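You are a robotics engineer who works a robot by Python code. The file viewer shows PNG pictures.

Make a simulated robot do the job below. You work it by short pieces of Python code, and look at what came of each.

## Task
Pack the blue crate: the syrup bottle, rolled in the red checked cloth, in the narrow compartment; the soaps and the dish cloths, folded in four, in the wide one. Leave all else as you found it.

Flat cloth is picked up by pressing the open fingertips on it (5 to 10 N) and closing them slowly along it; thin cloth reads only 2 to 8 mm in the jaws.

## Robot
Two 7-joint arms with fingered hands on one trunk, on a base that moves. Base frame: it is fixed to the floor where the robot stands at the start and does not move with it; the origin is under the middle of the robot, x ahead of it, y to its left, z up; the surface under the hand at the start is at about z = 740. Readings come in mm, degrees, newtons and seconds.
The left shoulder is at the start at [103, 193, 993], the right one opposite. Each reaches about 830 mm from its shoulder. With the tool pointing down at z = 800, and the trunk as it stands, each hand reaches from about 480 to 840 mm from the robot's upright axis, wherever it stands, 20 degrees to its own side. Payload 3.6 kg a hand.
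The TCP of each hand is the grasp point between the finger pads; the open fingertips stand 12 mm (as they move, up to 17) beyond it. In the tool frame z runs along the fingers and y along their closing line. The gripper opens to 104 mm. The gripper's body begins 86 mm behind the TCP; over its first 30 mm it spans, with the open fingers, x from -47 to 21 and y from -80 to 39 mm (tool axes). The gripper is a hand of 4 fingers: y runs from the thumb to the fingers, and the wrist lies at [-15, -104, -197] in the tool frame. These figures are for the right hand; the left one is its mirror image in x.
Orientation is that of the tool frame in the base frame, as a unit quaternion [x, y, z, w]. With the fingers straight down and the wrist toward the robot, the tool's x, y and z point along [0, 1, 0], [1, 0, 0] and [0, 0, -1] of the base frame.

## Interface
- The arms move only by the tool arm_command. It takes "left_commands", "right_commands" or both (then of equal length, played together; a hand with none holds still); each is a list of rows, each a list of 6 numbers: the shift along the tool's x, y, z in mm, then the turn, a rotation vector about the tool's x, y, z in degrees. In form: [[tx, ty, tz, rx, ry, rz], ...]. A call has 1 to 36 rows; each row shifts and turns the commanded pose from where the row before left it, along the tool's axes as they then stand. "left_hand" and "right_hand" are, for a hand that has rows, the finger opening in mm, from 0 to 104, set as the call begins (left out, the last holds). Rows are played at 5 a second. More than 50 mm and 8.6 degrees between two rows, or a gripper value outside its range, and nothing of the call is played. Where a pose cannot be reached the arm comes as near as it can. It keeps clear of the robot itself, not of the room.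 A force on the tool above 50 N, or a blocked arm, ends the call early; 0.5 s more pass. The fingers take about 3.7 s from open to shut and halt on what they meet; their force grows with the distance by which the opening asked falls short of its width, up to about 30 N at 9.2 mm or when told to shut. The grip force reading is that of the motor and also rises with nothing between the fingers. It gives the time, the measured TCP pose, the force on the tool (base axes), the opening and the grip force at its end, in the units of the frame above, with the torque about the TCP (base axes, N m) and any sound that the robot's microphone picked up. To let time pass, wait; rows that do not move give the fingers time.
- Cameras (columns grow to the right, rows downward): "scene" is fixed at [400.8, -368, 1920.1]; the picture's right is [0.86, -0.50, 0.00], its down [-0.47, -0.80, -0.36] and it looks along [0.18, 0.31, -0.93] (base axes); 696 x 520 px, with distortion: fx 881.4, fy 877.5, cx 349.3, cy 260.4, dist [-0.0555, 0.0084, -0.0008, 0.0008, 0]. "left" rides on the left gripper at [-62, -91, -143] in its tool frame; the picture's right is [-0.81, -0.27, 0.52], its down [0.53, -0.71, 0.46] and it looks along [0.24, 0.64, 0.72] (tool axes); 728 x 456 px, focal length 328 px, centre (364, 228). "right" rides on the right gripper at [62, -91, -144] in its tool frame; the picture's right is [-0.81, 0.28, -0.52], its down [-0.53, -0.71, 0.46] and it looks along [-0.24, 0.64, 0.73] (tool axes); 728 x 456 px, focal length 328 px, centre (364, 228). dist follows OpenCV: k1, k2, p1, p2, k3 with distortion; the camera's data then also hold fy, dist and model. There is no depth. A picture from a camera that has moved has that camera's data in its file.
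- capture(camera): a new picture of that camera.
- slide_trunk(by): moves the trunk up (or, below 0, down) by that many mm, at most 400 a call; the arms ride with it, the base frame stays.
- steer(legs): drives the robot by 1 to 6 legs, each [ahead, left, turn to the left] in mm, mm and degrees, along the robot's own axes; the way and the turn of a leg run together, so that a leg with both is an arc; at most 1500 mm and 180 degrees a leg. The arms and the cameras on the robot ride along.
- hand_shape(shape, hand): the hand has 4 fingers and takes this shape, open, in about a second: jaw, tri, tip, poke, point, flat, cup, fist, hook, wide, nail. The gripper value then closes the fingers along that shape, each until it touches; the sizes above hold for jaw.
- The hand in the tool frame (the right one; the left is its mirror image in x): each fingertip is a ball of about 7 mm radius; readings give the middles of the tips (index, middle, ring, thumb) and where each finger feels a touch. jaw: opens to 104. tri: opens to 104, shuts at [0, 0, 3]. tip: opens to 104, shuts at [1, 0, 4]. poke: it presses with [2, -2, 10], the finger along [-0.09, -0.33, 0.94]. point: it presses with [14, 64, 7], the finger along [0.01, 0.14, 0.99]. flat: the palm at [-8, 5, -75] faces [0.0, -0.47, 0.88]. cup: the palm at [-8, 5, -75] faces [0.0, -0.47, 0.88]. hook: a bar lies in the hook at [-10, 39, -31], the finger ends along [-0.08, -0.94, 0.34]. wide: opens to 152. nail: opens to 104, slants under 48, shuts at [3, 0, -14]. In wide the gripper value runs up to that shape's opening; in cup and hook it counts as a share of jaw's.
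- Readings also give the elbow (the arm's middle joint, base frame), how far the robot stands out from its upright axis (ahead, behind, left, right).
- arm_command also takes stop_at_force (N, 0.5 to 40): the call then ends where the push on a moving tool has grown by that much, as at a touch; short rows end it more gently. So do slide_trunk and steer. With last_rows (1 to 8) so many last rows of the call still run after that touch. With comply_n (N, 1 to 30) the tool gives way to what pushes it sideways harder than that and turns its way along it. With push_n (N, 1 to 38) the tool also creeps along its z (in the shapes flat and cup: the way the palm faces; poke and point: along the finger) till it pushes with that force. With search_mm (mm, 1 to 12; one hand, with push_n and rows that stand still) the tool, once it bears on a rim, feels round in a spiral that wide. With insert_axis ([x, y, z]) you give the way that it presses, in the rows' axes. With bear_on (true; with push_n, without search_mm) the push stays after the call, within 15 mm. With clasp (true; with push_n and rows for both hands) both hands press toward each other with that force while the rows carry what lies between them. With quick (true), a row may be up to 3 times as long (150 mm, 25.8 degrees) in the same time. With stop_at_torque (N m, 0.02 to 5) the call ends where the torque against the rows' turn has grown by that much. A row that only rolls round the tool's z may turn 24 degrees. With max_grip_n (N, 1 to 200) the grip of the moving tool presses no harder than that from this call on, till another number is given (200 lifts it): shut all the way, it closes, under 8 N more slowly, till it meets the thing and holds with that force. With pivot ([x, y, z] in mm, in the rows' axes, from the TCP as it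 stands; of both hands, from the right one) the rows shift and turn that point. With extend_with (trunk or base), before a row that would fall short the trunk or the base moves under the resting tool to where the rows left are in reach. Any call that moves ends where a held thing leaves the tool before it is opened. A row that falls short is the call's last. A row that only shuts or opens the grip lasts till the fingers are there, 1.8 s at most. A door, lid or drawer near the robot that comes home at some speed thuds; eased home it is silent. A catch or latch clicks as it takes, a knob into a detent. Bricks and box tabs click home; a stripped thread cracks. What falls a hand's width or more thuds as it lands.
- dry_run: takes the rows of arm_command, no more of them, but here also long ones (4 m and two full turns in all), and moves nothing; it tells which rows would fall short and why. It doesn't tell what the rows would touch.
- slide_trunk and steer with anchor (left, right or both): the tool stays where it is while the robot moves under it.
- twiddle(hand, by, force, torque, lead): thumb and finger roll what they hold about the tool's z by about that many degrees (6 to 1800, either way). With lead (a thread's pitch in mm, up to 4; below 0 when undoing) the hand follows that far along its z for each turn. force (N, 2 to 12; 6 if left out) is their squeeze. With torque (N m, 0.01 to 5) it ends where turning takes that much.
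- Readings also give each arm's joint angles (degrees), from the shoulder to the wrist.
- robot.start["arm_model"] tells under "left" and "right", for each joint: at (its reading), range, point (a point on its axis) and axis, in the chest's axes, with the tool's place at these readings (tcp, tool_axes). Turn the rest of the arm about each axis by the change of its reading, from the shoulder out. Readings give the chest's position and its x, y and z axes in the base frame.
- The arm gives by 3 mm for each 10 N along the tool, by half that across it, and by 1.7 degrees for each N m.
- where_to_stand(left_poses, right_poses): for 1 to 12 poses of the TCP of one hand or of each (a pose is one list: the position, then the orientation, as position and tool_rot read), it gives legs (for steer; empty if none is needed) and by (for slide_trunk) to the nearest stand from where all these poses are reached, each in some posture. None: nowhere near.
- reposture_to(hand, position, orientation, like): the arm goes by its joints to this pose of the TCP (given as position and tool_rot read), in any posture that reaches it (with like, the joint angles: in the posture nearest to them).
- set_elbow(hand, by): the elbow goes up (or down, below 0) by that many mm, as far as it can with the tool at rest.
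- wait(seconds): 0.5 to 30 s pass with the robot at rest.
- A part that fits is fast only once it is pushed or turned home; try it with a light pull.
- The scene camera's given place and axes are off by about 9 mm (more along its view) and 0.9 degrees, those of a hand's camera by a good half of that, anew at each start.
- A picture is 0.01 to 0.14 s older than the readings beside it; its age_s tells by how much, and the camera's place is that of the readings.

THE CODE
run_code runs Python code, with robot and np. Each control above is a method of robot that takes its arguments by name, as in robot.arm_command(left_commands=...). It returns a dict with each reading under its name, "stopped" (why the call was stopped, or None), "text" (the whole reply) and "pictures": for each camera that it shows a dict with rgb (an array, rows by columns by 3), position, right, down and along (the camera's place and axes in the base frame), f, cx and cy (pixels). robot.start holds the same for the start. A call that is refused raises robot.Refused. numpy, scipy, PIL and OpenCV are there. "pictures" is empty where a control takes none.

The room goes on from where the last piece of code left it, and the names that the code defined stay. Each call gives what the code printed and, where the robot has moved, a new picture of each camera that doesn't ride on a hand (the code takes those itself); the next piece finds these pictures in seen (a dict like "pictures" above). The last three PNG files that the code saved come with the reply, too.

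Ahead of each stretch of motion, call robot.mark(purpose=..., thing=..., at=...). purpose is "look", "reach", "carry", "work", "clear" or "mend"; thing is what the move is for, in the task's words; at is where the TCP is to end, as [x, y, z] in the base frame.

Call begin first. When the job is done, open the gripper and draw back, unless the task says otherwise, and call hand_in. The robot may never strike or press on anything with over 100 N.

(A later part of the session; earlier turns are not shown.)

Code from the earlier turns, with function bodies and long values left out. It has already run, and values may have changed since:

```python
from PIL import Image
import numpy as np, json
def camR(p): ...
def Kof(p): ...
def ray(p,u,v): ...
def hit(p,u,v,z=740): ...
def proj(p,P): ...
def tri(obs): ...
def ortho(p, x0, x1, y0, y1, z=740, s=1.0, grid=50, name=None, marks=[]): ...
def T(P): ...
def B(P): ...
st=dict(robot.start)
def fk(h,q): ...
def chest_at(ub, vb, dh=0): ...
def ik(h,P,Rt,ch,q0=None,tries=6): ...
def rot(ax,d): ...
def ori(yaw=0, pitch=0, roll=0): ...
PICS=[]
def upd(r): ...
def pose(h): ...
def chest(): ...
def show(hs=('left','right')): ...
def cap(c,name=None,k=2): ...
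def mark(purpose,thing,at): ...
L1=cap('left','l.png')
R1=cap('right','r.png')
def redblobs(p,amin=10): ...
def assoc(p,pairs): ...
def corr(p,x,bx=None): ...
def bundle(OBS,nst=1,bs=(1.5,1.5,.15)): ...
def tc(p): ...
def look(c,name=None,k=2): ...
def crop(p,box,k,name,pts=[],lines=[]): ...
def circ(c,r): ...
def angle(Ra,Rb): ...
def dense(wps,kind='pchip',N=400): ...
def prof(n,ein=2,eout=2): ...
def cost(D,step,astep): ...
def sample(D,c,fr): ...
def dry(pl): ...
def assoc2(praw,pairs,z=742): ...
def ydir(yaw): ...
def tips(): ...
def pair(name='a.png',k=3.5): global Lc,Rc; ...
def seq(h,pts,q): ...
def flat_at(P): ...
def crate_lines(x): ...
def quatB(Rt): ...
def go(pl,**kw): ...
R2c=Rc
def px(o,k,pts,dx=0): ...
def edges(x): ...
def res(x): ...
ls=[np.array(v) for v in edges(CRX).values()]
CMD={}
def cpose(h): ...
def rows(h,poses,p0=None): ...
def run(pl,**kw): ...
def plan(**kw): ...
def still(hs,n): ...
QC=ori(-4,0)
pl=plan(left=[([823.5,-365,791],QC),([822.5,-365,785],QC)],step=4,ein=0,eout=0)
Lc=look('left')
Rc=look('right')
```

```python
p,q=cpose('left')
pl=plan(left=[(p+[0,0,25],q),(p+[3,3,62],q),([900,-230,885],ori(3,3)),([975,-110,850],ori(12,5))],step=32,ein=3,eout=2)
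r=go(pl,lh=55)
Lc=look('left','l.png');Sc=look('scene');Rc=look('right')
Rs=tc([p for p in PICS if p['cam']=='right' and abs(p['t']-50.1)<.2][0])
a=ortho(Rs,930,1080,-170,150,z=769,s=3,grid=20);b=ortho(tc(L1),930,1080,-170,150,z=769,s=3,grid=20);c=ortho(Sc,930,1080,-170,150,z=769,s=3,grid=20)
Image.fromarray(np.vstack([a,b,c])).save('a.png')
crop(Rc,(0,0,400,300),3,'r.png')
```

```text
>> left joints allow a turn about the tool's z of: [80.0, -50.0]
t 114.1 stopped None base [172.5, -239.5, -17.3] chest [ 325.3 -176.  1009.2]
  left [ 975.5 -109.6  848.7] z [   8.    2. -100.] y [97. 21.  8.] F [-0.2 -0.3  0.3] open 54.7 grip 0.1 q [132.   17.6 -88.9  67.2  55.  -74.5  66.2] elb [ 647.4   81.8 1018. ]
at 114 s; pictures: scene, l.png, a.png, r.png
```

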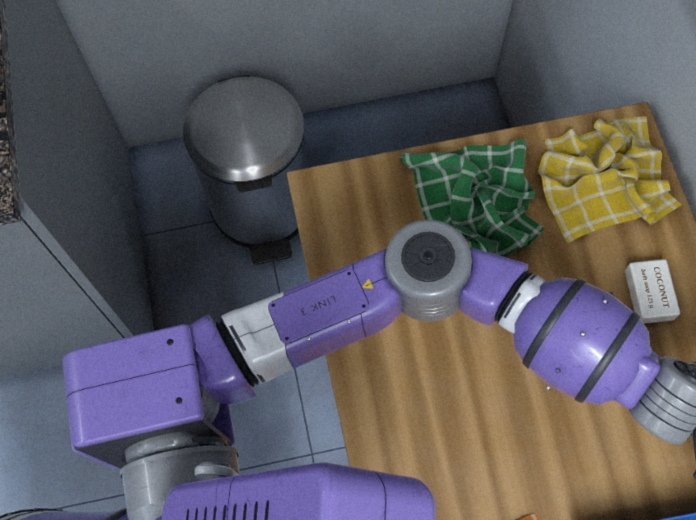

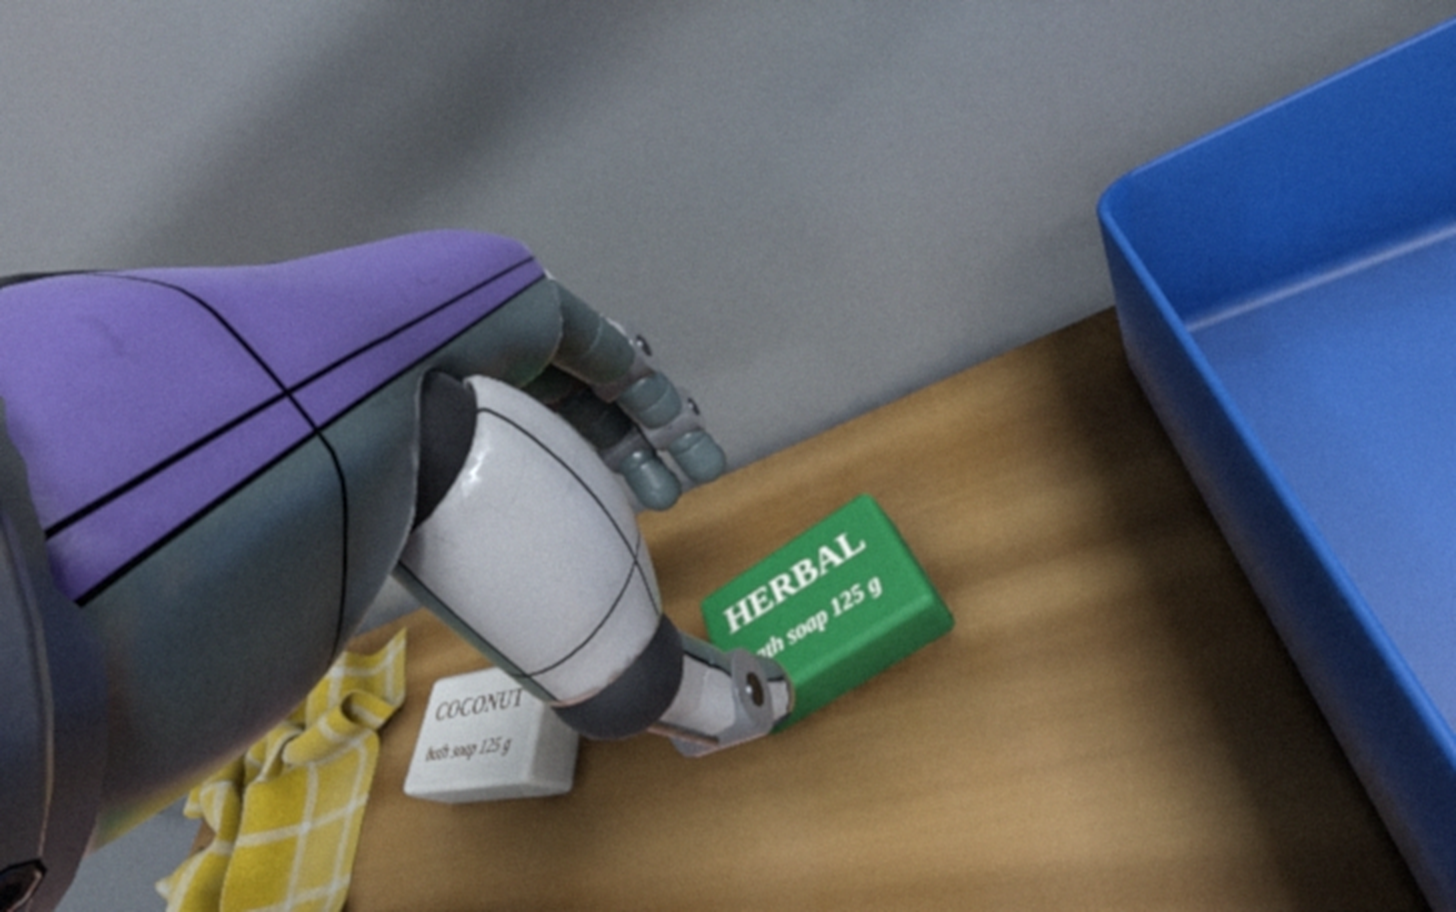

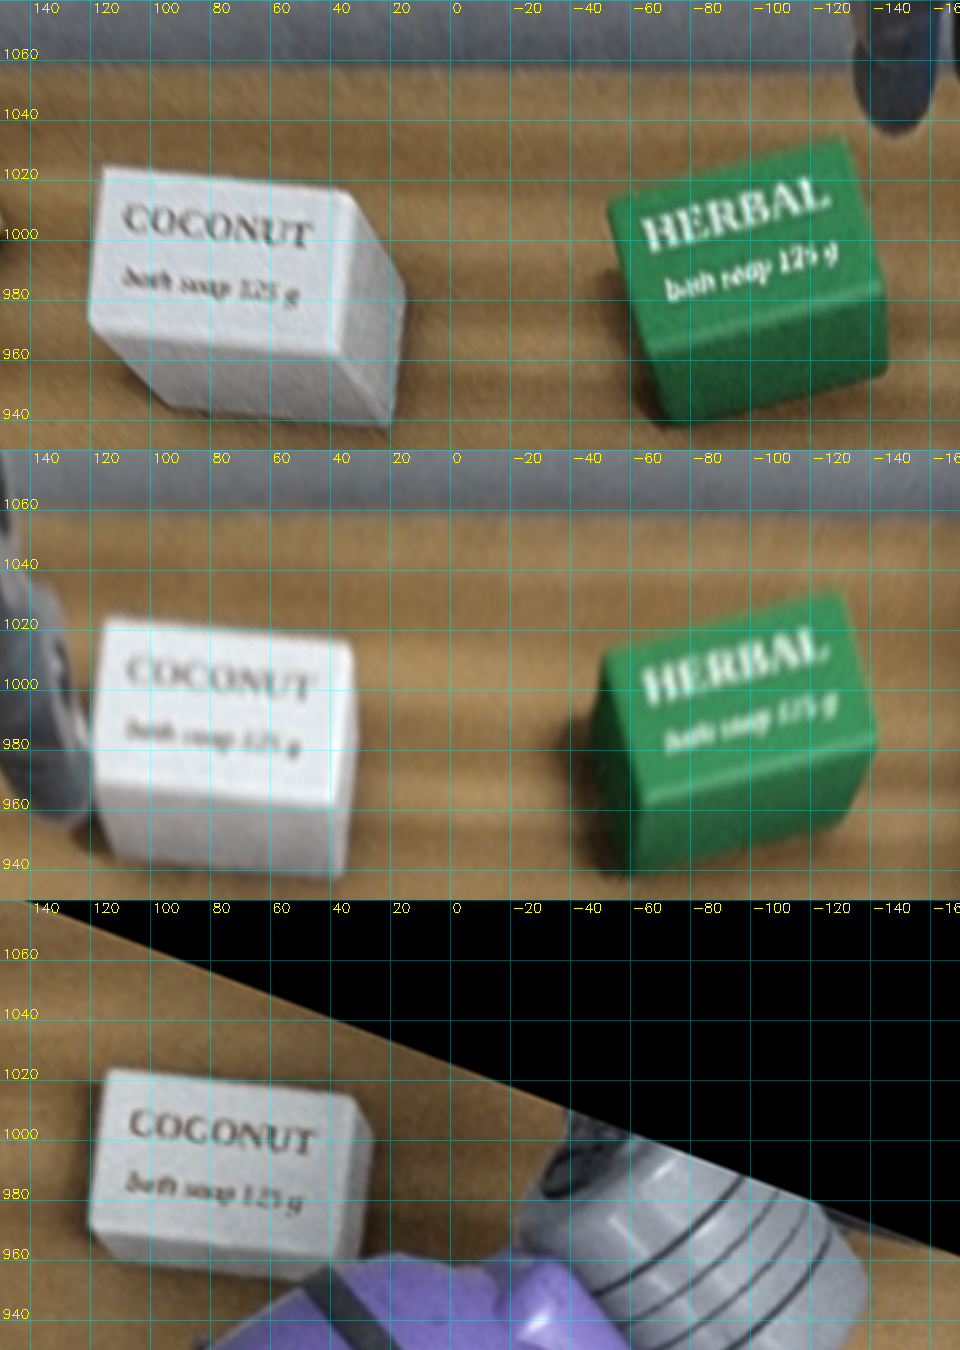

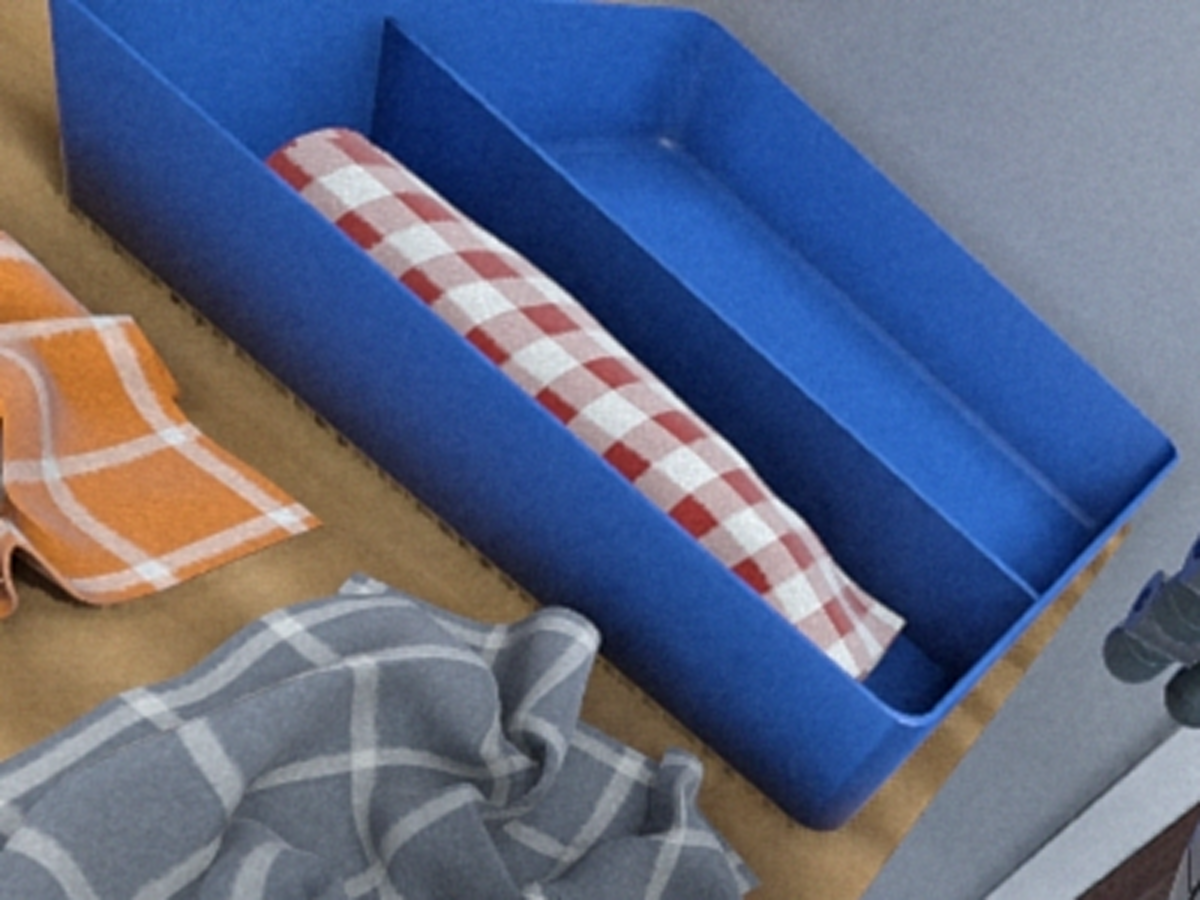

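```python
Qs=ori(14,6); G=np.array([998.5,-98,759])-7*Qs[:,0]*[1,1,0]
mark('reach','green soap',G)
pl=plan(left=[(G+[-4,-1,45],Qs),(G,Qs)],step=22,ein=1,eout=3)
r=go(pl,lh=76)
r=run(still(['left'],1),lh=0,max_grip_n=12);tips()
Lc=look('left','l.png')
```

```text
>> left joints allow a turn about the tool's z of: [70.0, -40.0]
t 116.5 stopped None base [172.5, -239.5, -17.3] chest [ 325.4 -176.  1008.5]
  left [ 999.9 -104.5  758.6] z [  10.    2. -100.] y [97. 24. 10.] F [-0.2  0.   0.4] open 73.9 grip 0.2 q [123.9  13.8 -92.7  57.8  49.1 -64.8  69.3] elb [651.6  61.2 972. ]
>> left_mean force: [-0.07, 0.12, 0.49] | left_touch: [[-6.3, 27.8, 3.6], [10.4, 26.8, 2.8], [28.2, 27.0, -0.1], [0.3, -27.9, 4.8]] | right_mean force: [0.36, -0.28, -0.06] | left joints allow a turn about the tool's z of: [70.0, -40.0]
t 118.2 stopped None base [172.5, -239.5, -17.3] chest [ 325.4 -176.  1008.5]
  left [ 999.9 -104.5  758.8] z [  10.    2. -100.] y [97. 24. 10.] F [0.3 0.2 0.8] open 49.8 grip 12.1 q [123.9  13.7 -92.7  57.7  49.2 -64.8  69.2] elb [651.6  61.2 972. ]
[[-6.0, 32.3, 4.5], [11.1, 31.8, 3.8], [28.0, 31.9, 1.2], [0.0, -32.9, 3.0]] [[6.1, 53.1, 4.3], [-11.3, 53.3, 4.5], [-28.4, 52.7, 0.0], [-0.8, -54.1, 2.8]]
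at 118 s; pictures: scene, l.png
```

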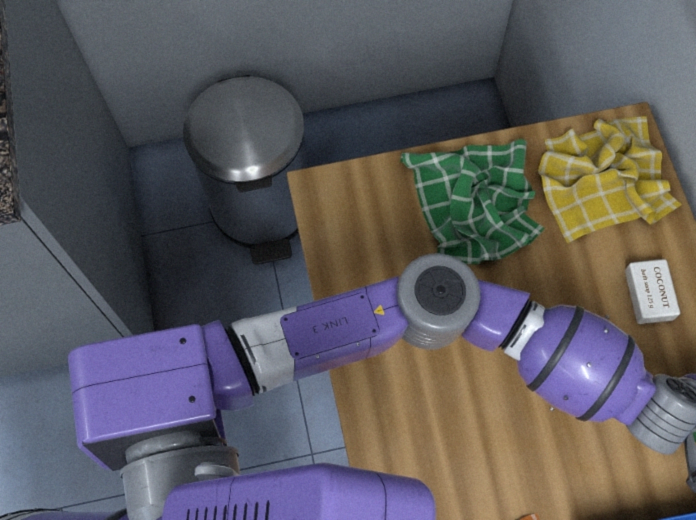

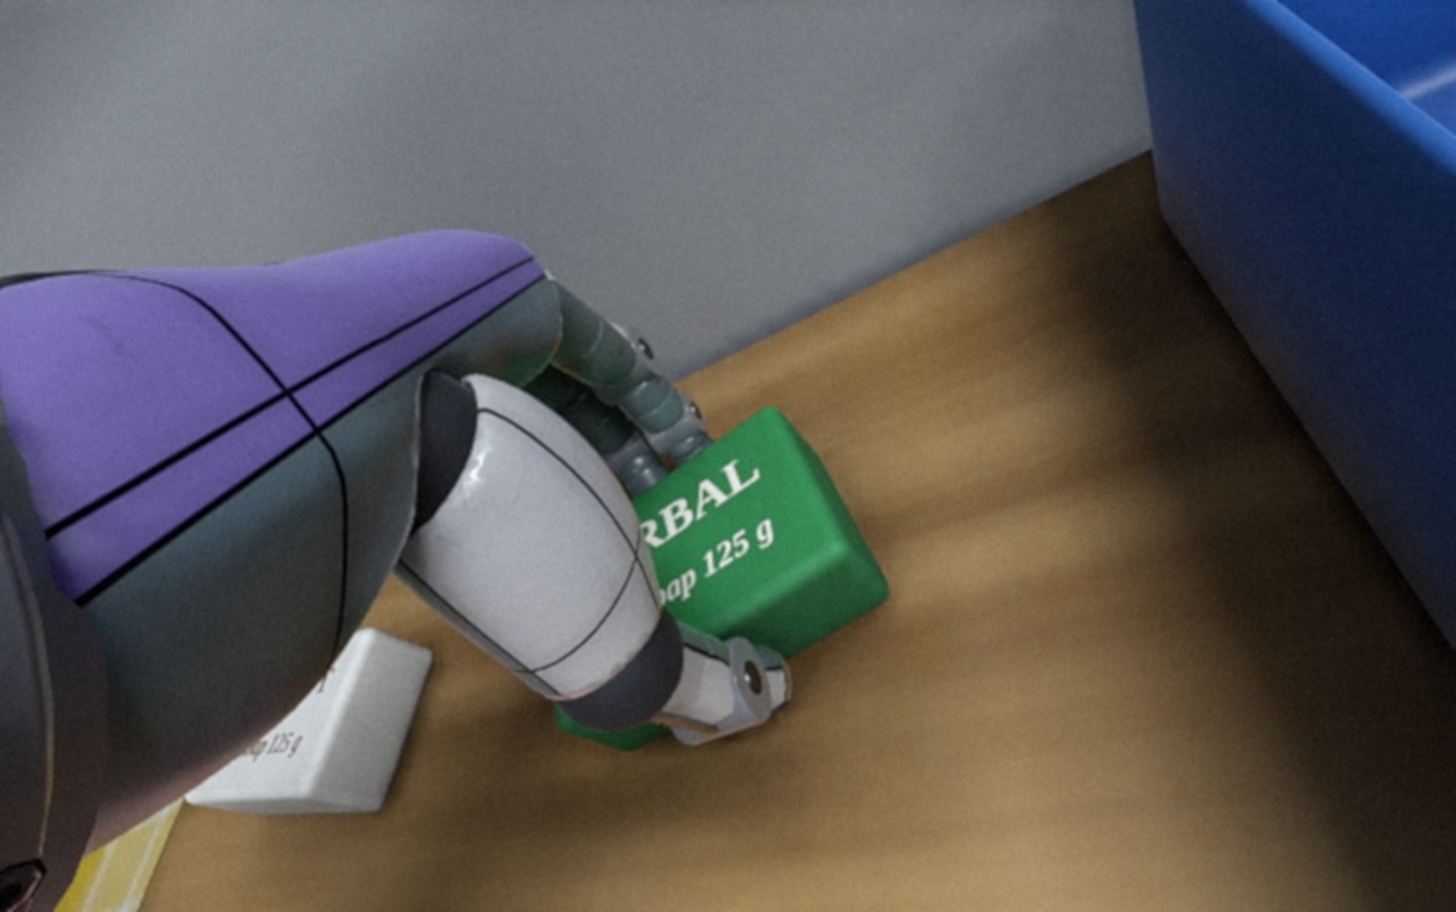

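```python
Qp=ori(-3,6); PS=np.array([968,-292,762.])
mark('carry','green soap',PS)
p,q=cpose('left')
pl=plan(left=[(p+[-3,-4,45],q),([985,-170,852],ori(7,6)),([970,-270,852],ori(-2,6)),(PS+[0,0,60],Qp),(PS+[0,0,12],Qp)],step=30,ein=2,eout=3)
r=go(pl)
pl=plan(left=[(PS-[0,0,4],Qp)],step=4,ein=0,eout=0)
r=go(pl,stop_at_force=3)
Lc=look('left','l.png')
```

```text
>> left_touch: [[-5.8, 27.5, 3.1], [11.4, 27.1, 2.7], [28.2, 26.8, -0.2], [0.9, -28.0, 3.3]] | left joints allow a turn about the tool's z of: [50.0, -20.0]
t 121.4 stopped None base [172.5, -239.5, -17.3] chest [ 325.5 -176.  1008.3]
  left [ 968.8 -291.9  773.8] z [ 10.  -1. -99.] y [99. -5. 10.] F [-0.3  0.2 -1. ] open 49.6 grip 12.3 q [124.4  -8.8 -91.1  42.7  52.  -60.7  59.6] elb [645.  -61.1 976. ]
>> left_touch: [[-5.8, 27.2, 3.0], [11.1, 27.1, 2.8], [27.3, 27.5, -0.4], [0.9, -27.5, 2.7]] | left joints allow a turn about the tool's z of: [50.0, -20.0] | stopped in row 4 (left hand): the force on the tool changed by as much as was asked; the commanded pose now lies on the row's line, as far along as the tool got
t 122.9 stopped stopped in row 4 (left hand): the force on the tool changed by as much as was asked; the commanded pose now lies on the row's line, as far along as the tool got base [172.5, -239.5, -17.3] chest [ 325.4 -176.  1008.2]
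  left [ 968.1 -291.9  763. ] z [ 10.  -1. -99.] y [99. -5. 10.] F [-0.4  0.1 -0.9] open 49.8 grip 12.1 q [123.2  -9.  -91.2  42.4  51.  -60.   60. ] elb [644.4 -62.3 969. ]
at 123 s; pictures: scene, l.png
```

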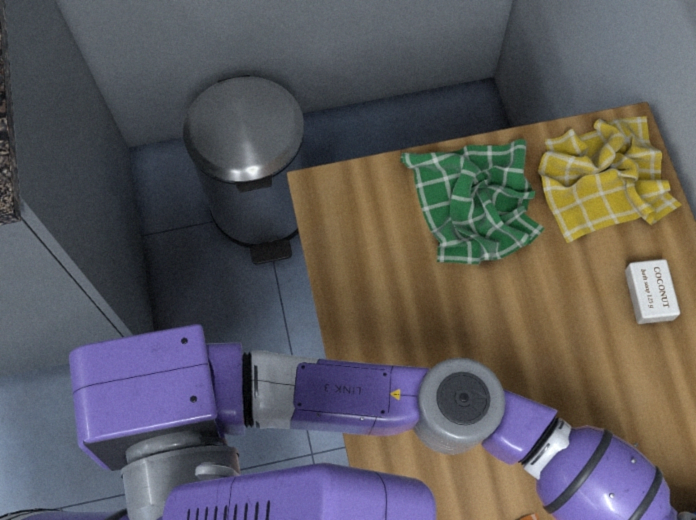

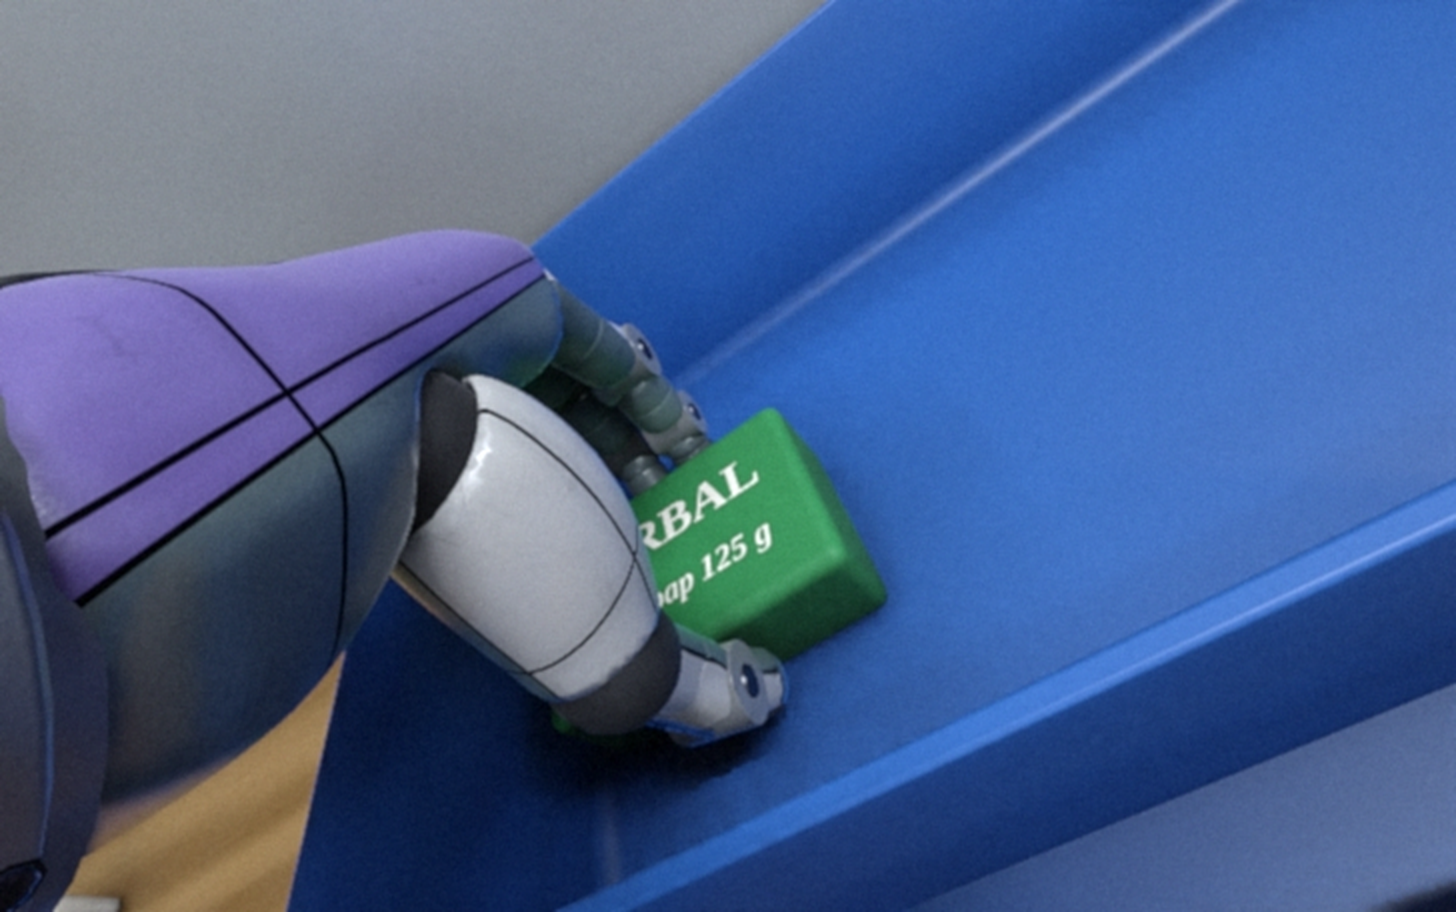

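```python
mark('clear','green soap',[968,-280,850])
r=run(still(['left'],1),lh=66,quiet=True)
p,q=cpose('left')
Qs=ori(-5.5,6); G=np.array([993,77,759])-7*Qs[:,0]*[1,1,0]
mark('reach','white soap',G)
pl=plan(left=[(p+[0,0,45],q),([970,-260,852],q),([985,-60,850],Qs),(G+[-2,-8,55],Qs),(G,Qs)],step=38,ein=2,eout=3)
r=go(pl,lh=72)
r=run(still(['left'],1),lh=0,max_grip_n=12);tips()
Lc=look('left','l.png');Rc=look('right');crop(Rc,(0,0,400,300),3,'r.png')
```

```text
>> left_mean force: [-0.24, 0.14, -0.07] | right_mean force: [0.42, -0.19, 0.06] | left joints allow a turn about the tool's z of: [50.0, -20.0]
>> left joints allow a turn about the tool's z of: [40.0, -80.0]
t 127.7 stopped None base [172.5, -239.5, -17.3] chest [ 325.4 -176.  1008.5]
  left [992.8  70.2 759.8] z [ 10.  -1. -99.] y [99. -9. 11.] F [-0.3  0.   0.1] open 70.9 grip 0.1 q [119.3  40.  -83.8  65.2  65.6 -47.8  27. ] elb [597.6 193.2 960. ]
>> left_mean force: [-0.2, 0.05, 0.17] | left_touch: [[-6.4, 28.3, 3.1], [11.1, 25.1, 2.3], [27.4, 25.5, -0.4], [-1.1, -30.2, 3.2]] | right_mean force: [0.45, -0.23, 0.03] | left joints allow a turn about the tool's z of: [40.0, -80.0]
t 129.3 stopped None base [172.5, -239.5, -17.3] chest [ 325.4 -176.  1008.5]
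  left [992.7  70.1 759.6] z [ 10.  -1. -99.] y [99. -9. 10.] F [0.1 0.  0.1] open 49.2 grip 11.9 q [119.4  40.  -83.8  65.2  65.6 -47.9  27. ] elb [597.6 193.2 960. ]
[[-5.8, 31.3, 3.2], [11.4, 31.5, 3.9], [28.0, 31.6, -0.1], [-1.1, -33.5, 3.2]] [[6.1, 53.1, 4.3], [-11.3, 53.3, 4.5], [-28.4, 52.7, 0.0], [-0.8, -54.1, 2.8]]
at 129 s; pictures: scene, l.png, r.png
```

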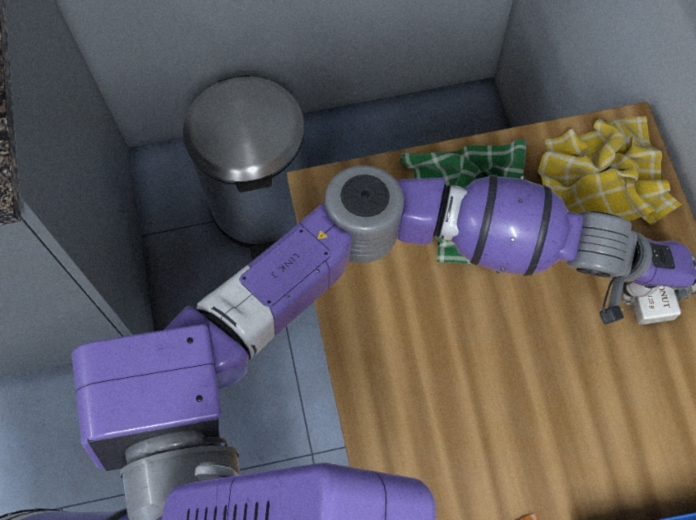

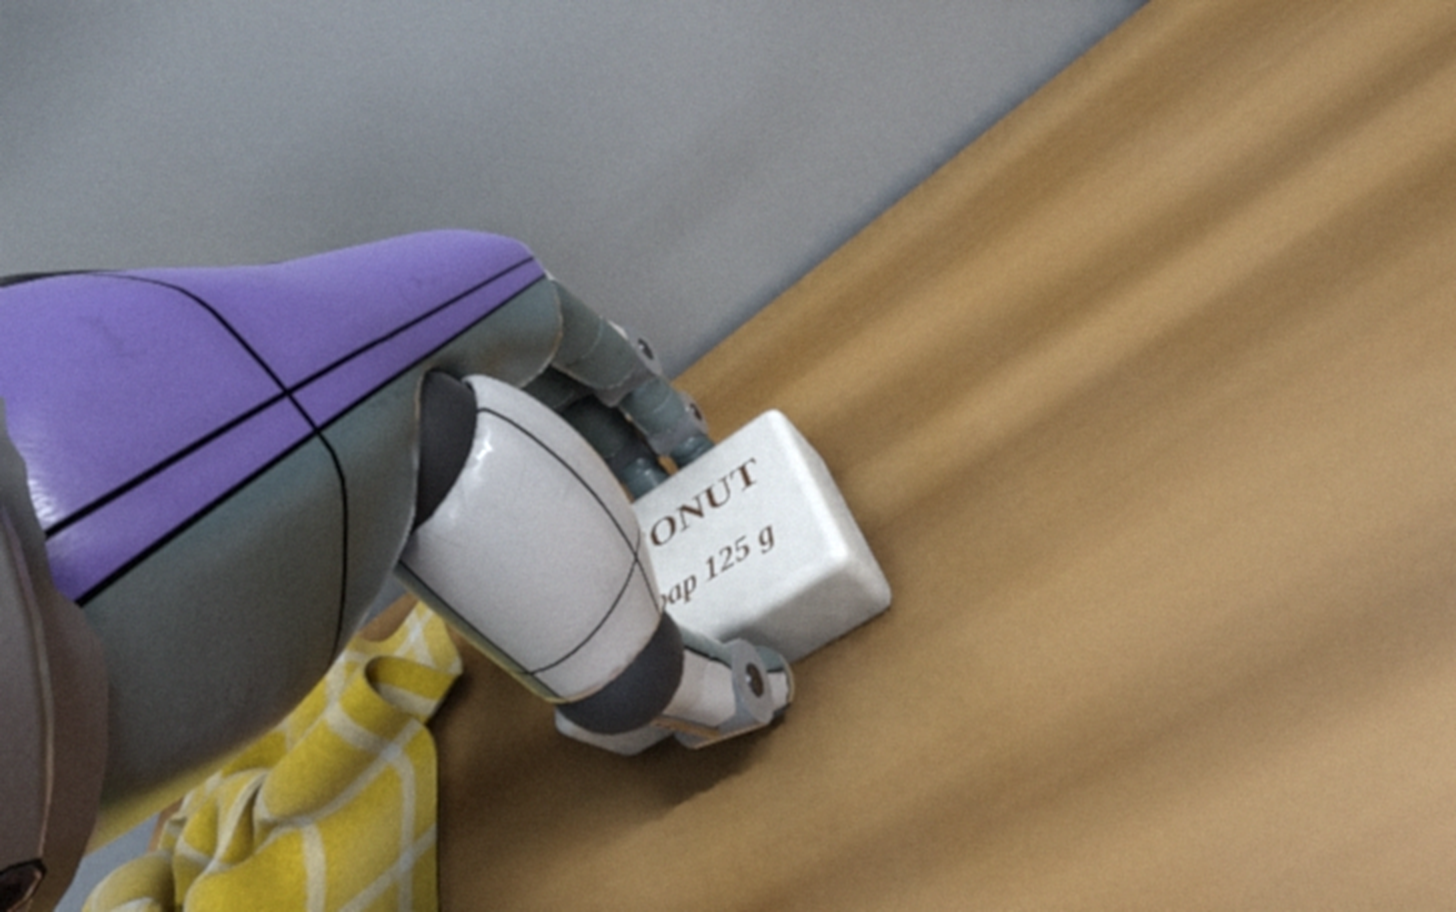

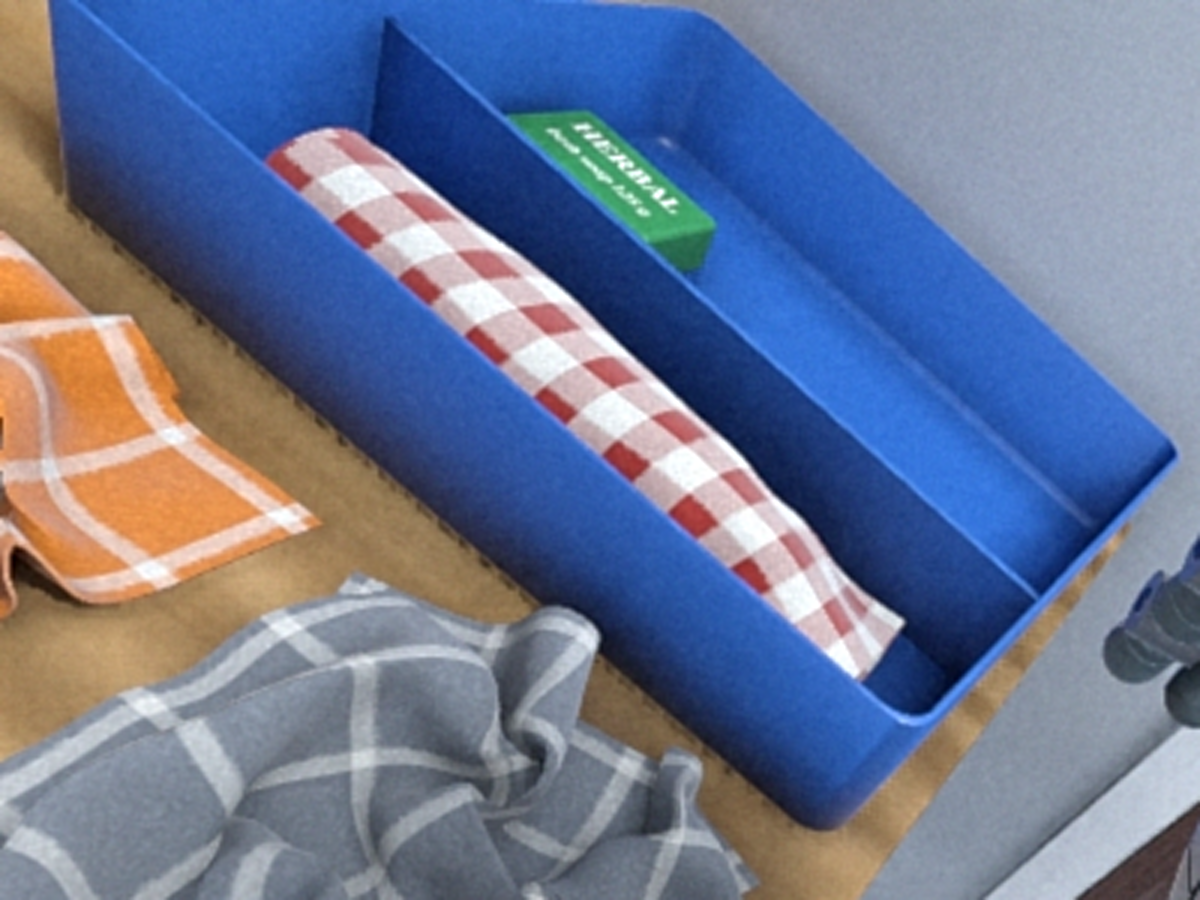

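```python
PS2=np.array([968.5,-292,792.])
mark('carry','white soap',PS2)
p,q=cpose('left')
pl=plan(left=[(p+[-2,-10,40],q),([982,-130,850],Qp),([970,-265,853],Qp),(PS2+[0,0,40],Qp),(PS2+[0,0,9],Qp)],step=35,ein=2,eout=3)
r=go(pl)
pl=plan(left=[(PS2-[0,0,4],Qp)],step=4,ein=0,eout=0)
r=go(pl,stop_at_force=2.5)
Lc=look('left','l.png')
Sc=look('scene'); SG=Sc
```

```text
>> left_touch: [[-5.9, 25.9, 3.6], [9.6, 25.8, 3.3], [27.0, 26.4, 0.3], [1.6, -28.5, 3.8]] | left joints allow a turn about the tool's z of: [50.0, -20.0]
t 133.1 stopped None base [172.5, -239.5, -17.3] chest [ 325.4 -176.1 1008.5]
  left [ 968.  -292.   800.7] z [ 10.  -0. -99.] y [99. -6. 10.] F [-0.6  0.2 -0.9] open 48.5 grip 12.1 q [126.6  -8.5 -89.   43.7  52.7 -63.4  58. ] elb [645.7 -59.8 988. ]
>> left_touch: [[-6.5, 26.3, 4.3], [9.4, 25.8, 3.3], [26.5, 27.4, 0.0], [-0.3, -28.8, 4.4]] | left joints allow a turn about the tool's z of: [50.0, -20.0] | stopped in row 4 (left hand): the force on the tool changed by as much as was asked; the commanded pose now lies on the row's line, as far along as the tool got
t 134.4 stopped stopped in row 4 (left hand): the force on the tool changed by as much as was asked; the commanded pose now lies on the row's line, as far along as the tool got base [172.5, -239.5, -17.3] chest [ 325.3 -176.  1008.5]
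  left [ 968.1 -291.4  793.9] z [ 10.  -0. -99.] y [99. -6. 10.] F [ 0.   0.3 -0.8] open 48.8 grip 11.7 q [125.8  -8.5 -89.   43.5  52.1 -63.   58. ] elb [645.7 -59.8 984. ]
at 134 s; pictures: scene, l.png
```

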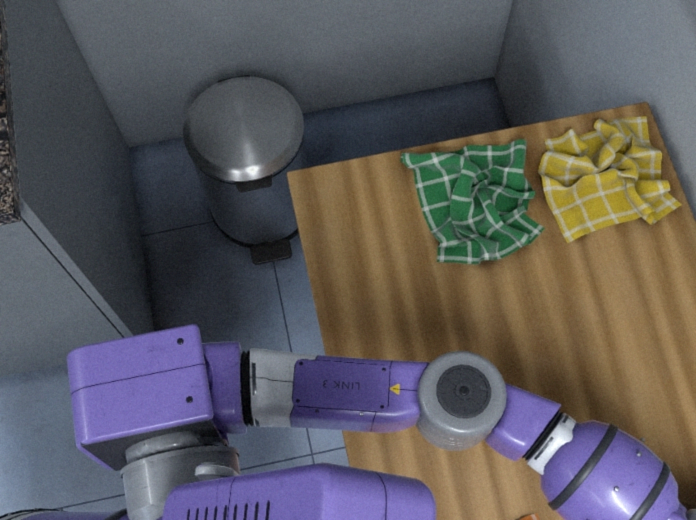

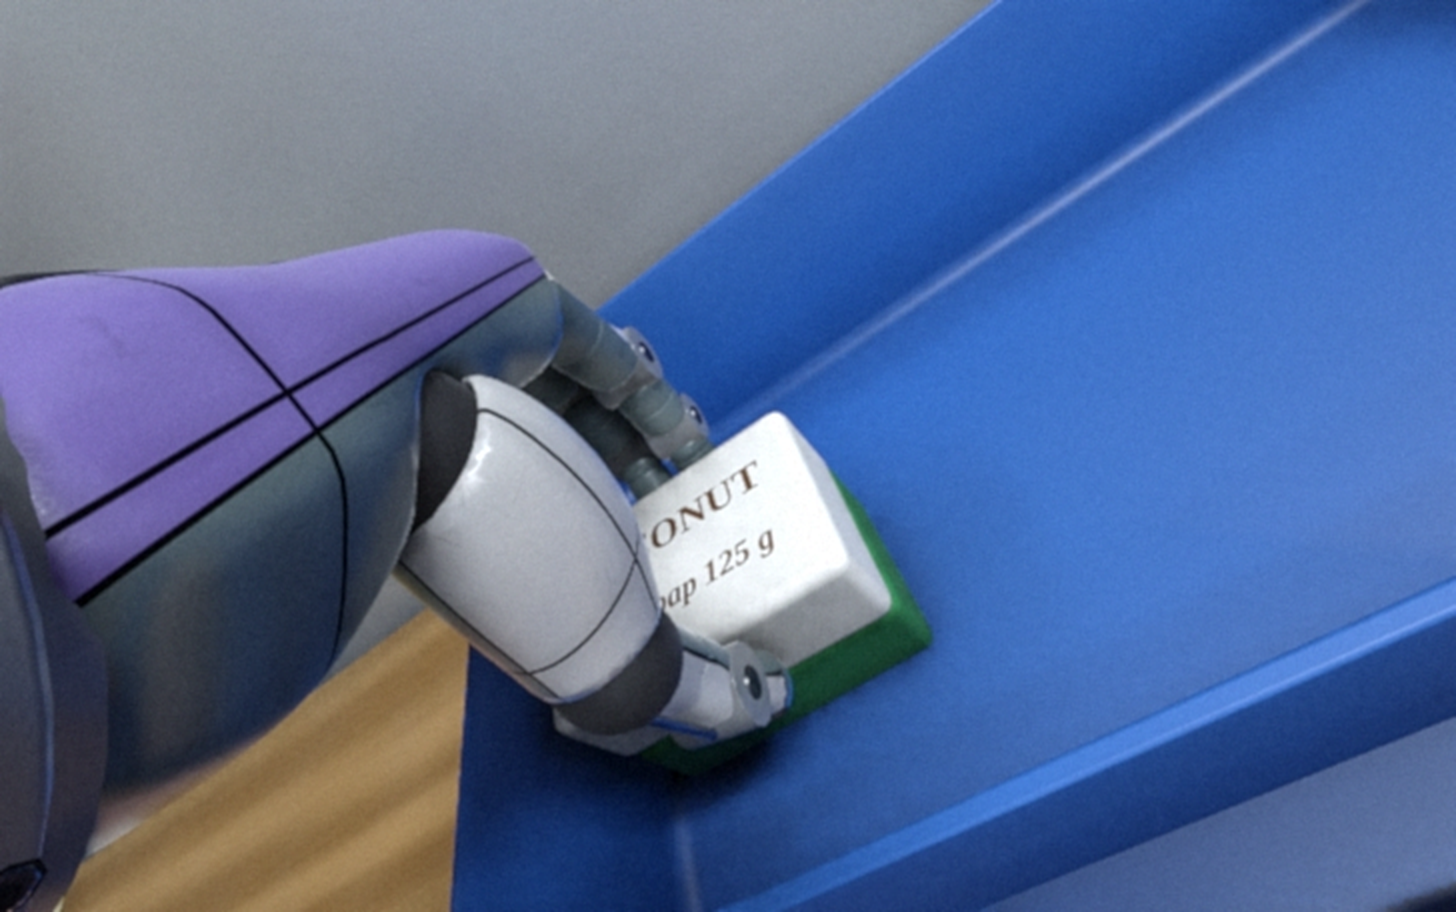

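```python
def lookavg(c,n=6):
    ps=[robot.capture(camera=c)['pictures'][c] for i in range(n-1)]; p=cap(c)
    p['rgb']=np.mean([x['rgb'] for x in ps]+[p['rgb']],0).astype(np.uint8); return tc(p)
SG=lookavg('scene',8)
ortho(SG,680,1110,150,400,z=742,s=3.2,grid=20,name='a.png')
a=ortho(tc(R1),540,780,-400,-150,z=742,s=3.6,grid=20);b=ortho(R2c,540,780,-400,-150,z=742,s=3.6,grid=20)
Image.fromarray(np.hstack([a,b])).save('b.png')
Rc=lookavg('right')
a=ortho(R2c,540,780,-620,-370,z=742,s=3.6,grid=20);b=ortho(Rc,540,780,-620,-370,z=742,s=3.6,grid=20)
Image.fromarray(np.hstack([a,b])).save('c.png')
```

```text
at 134 s; pictures: a.png, b.png, c.png
```

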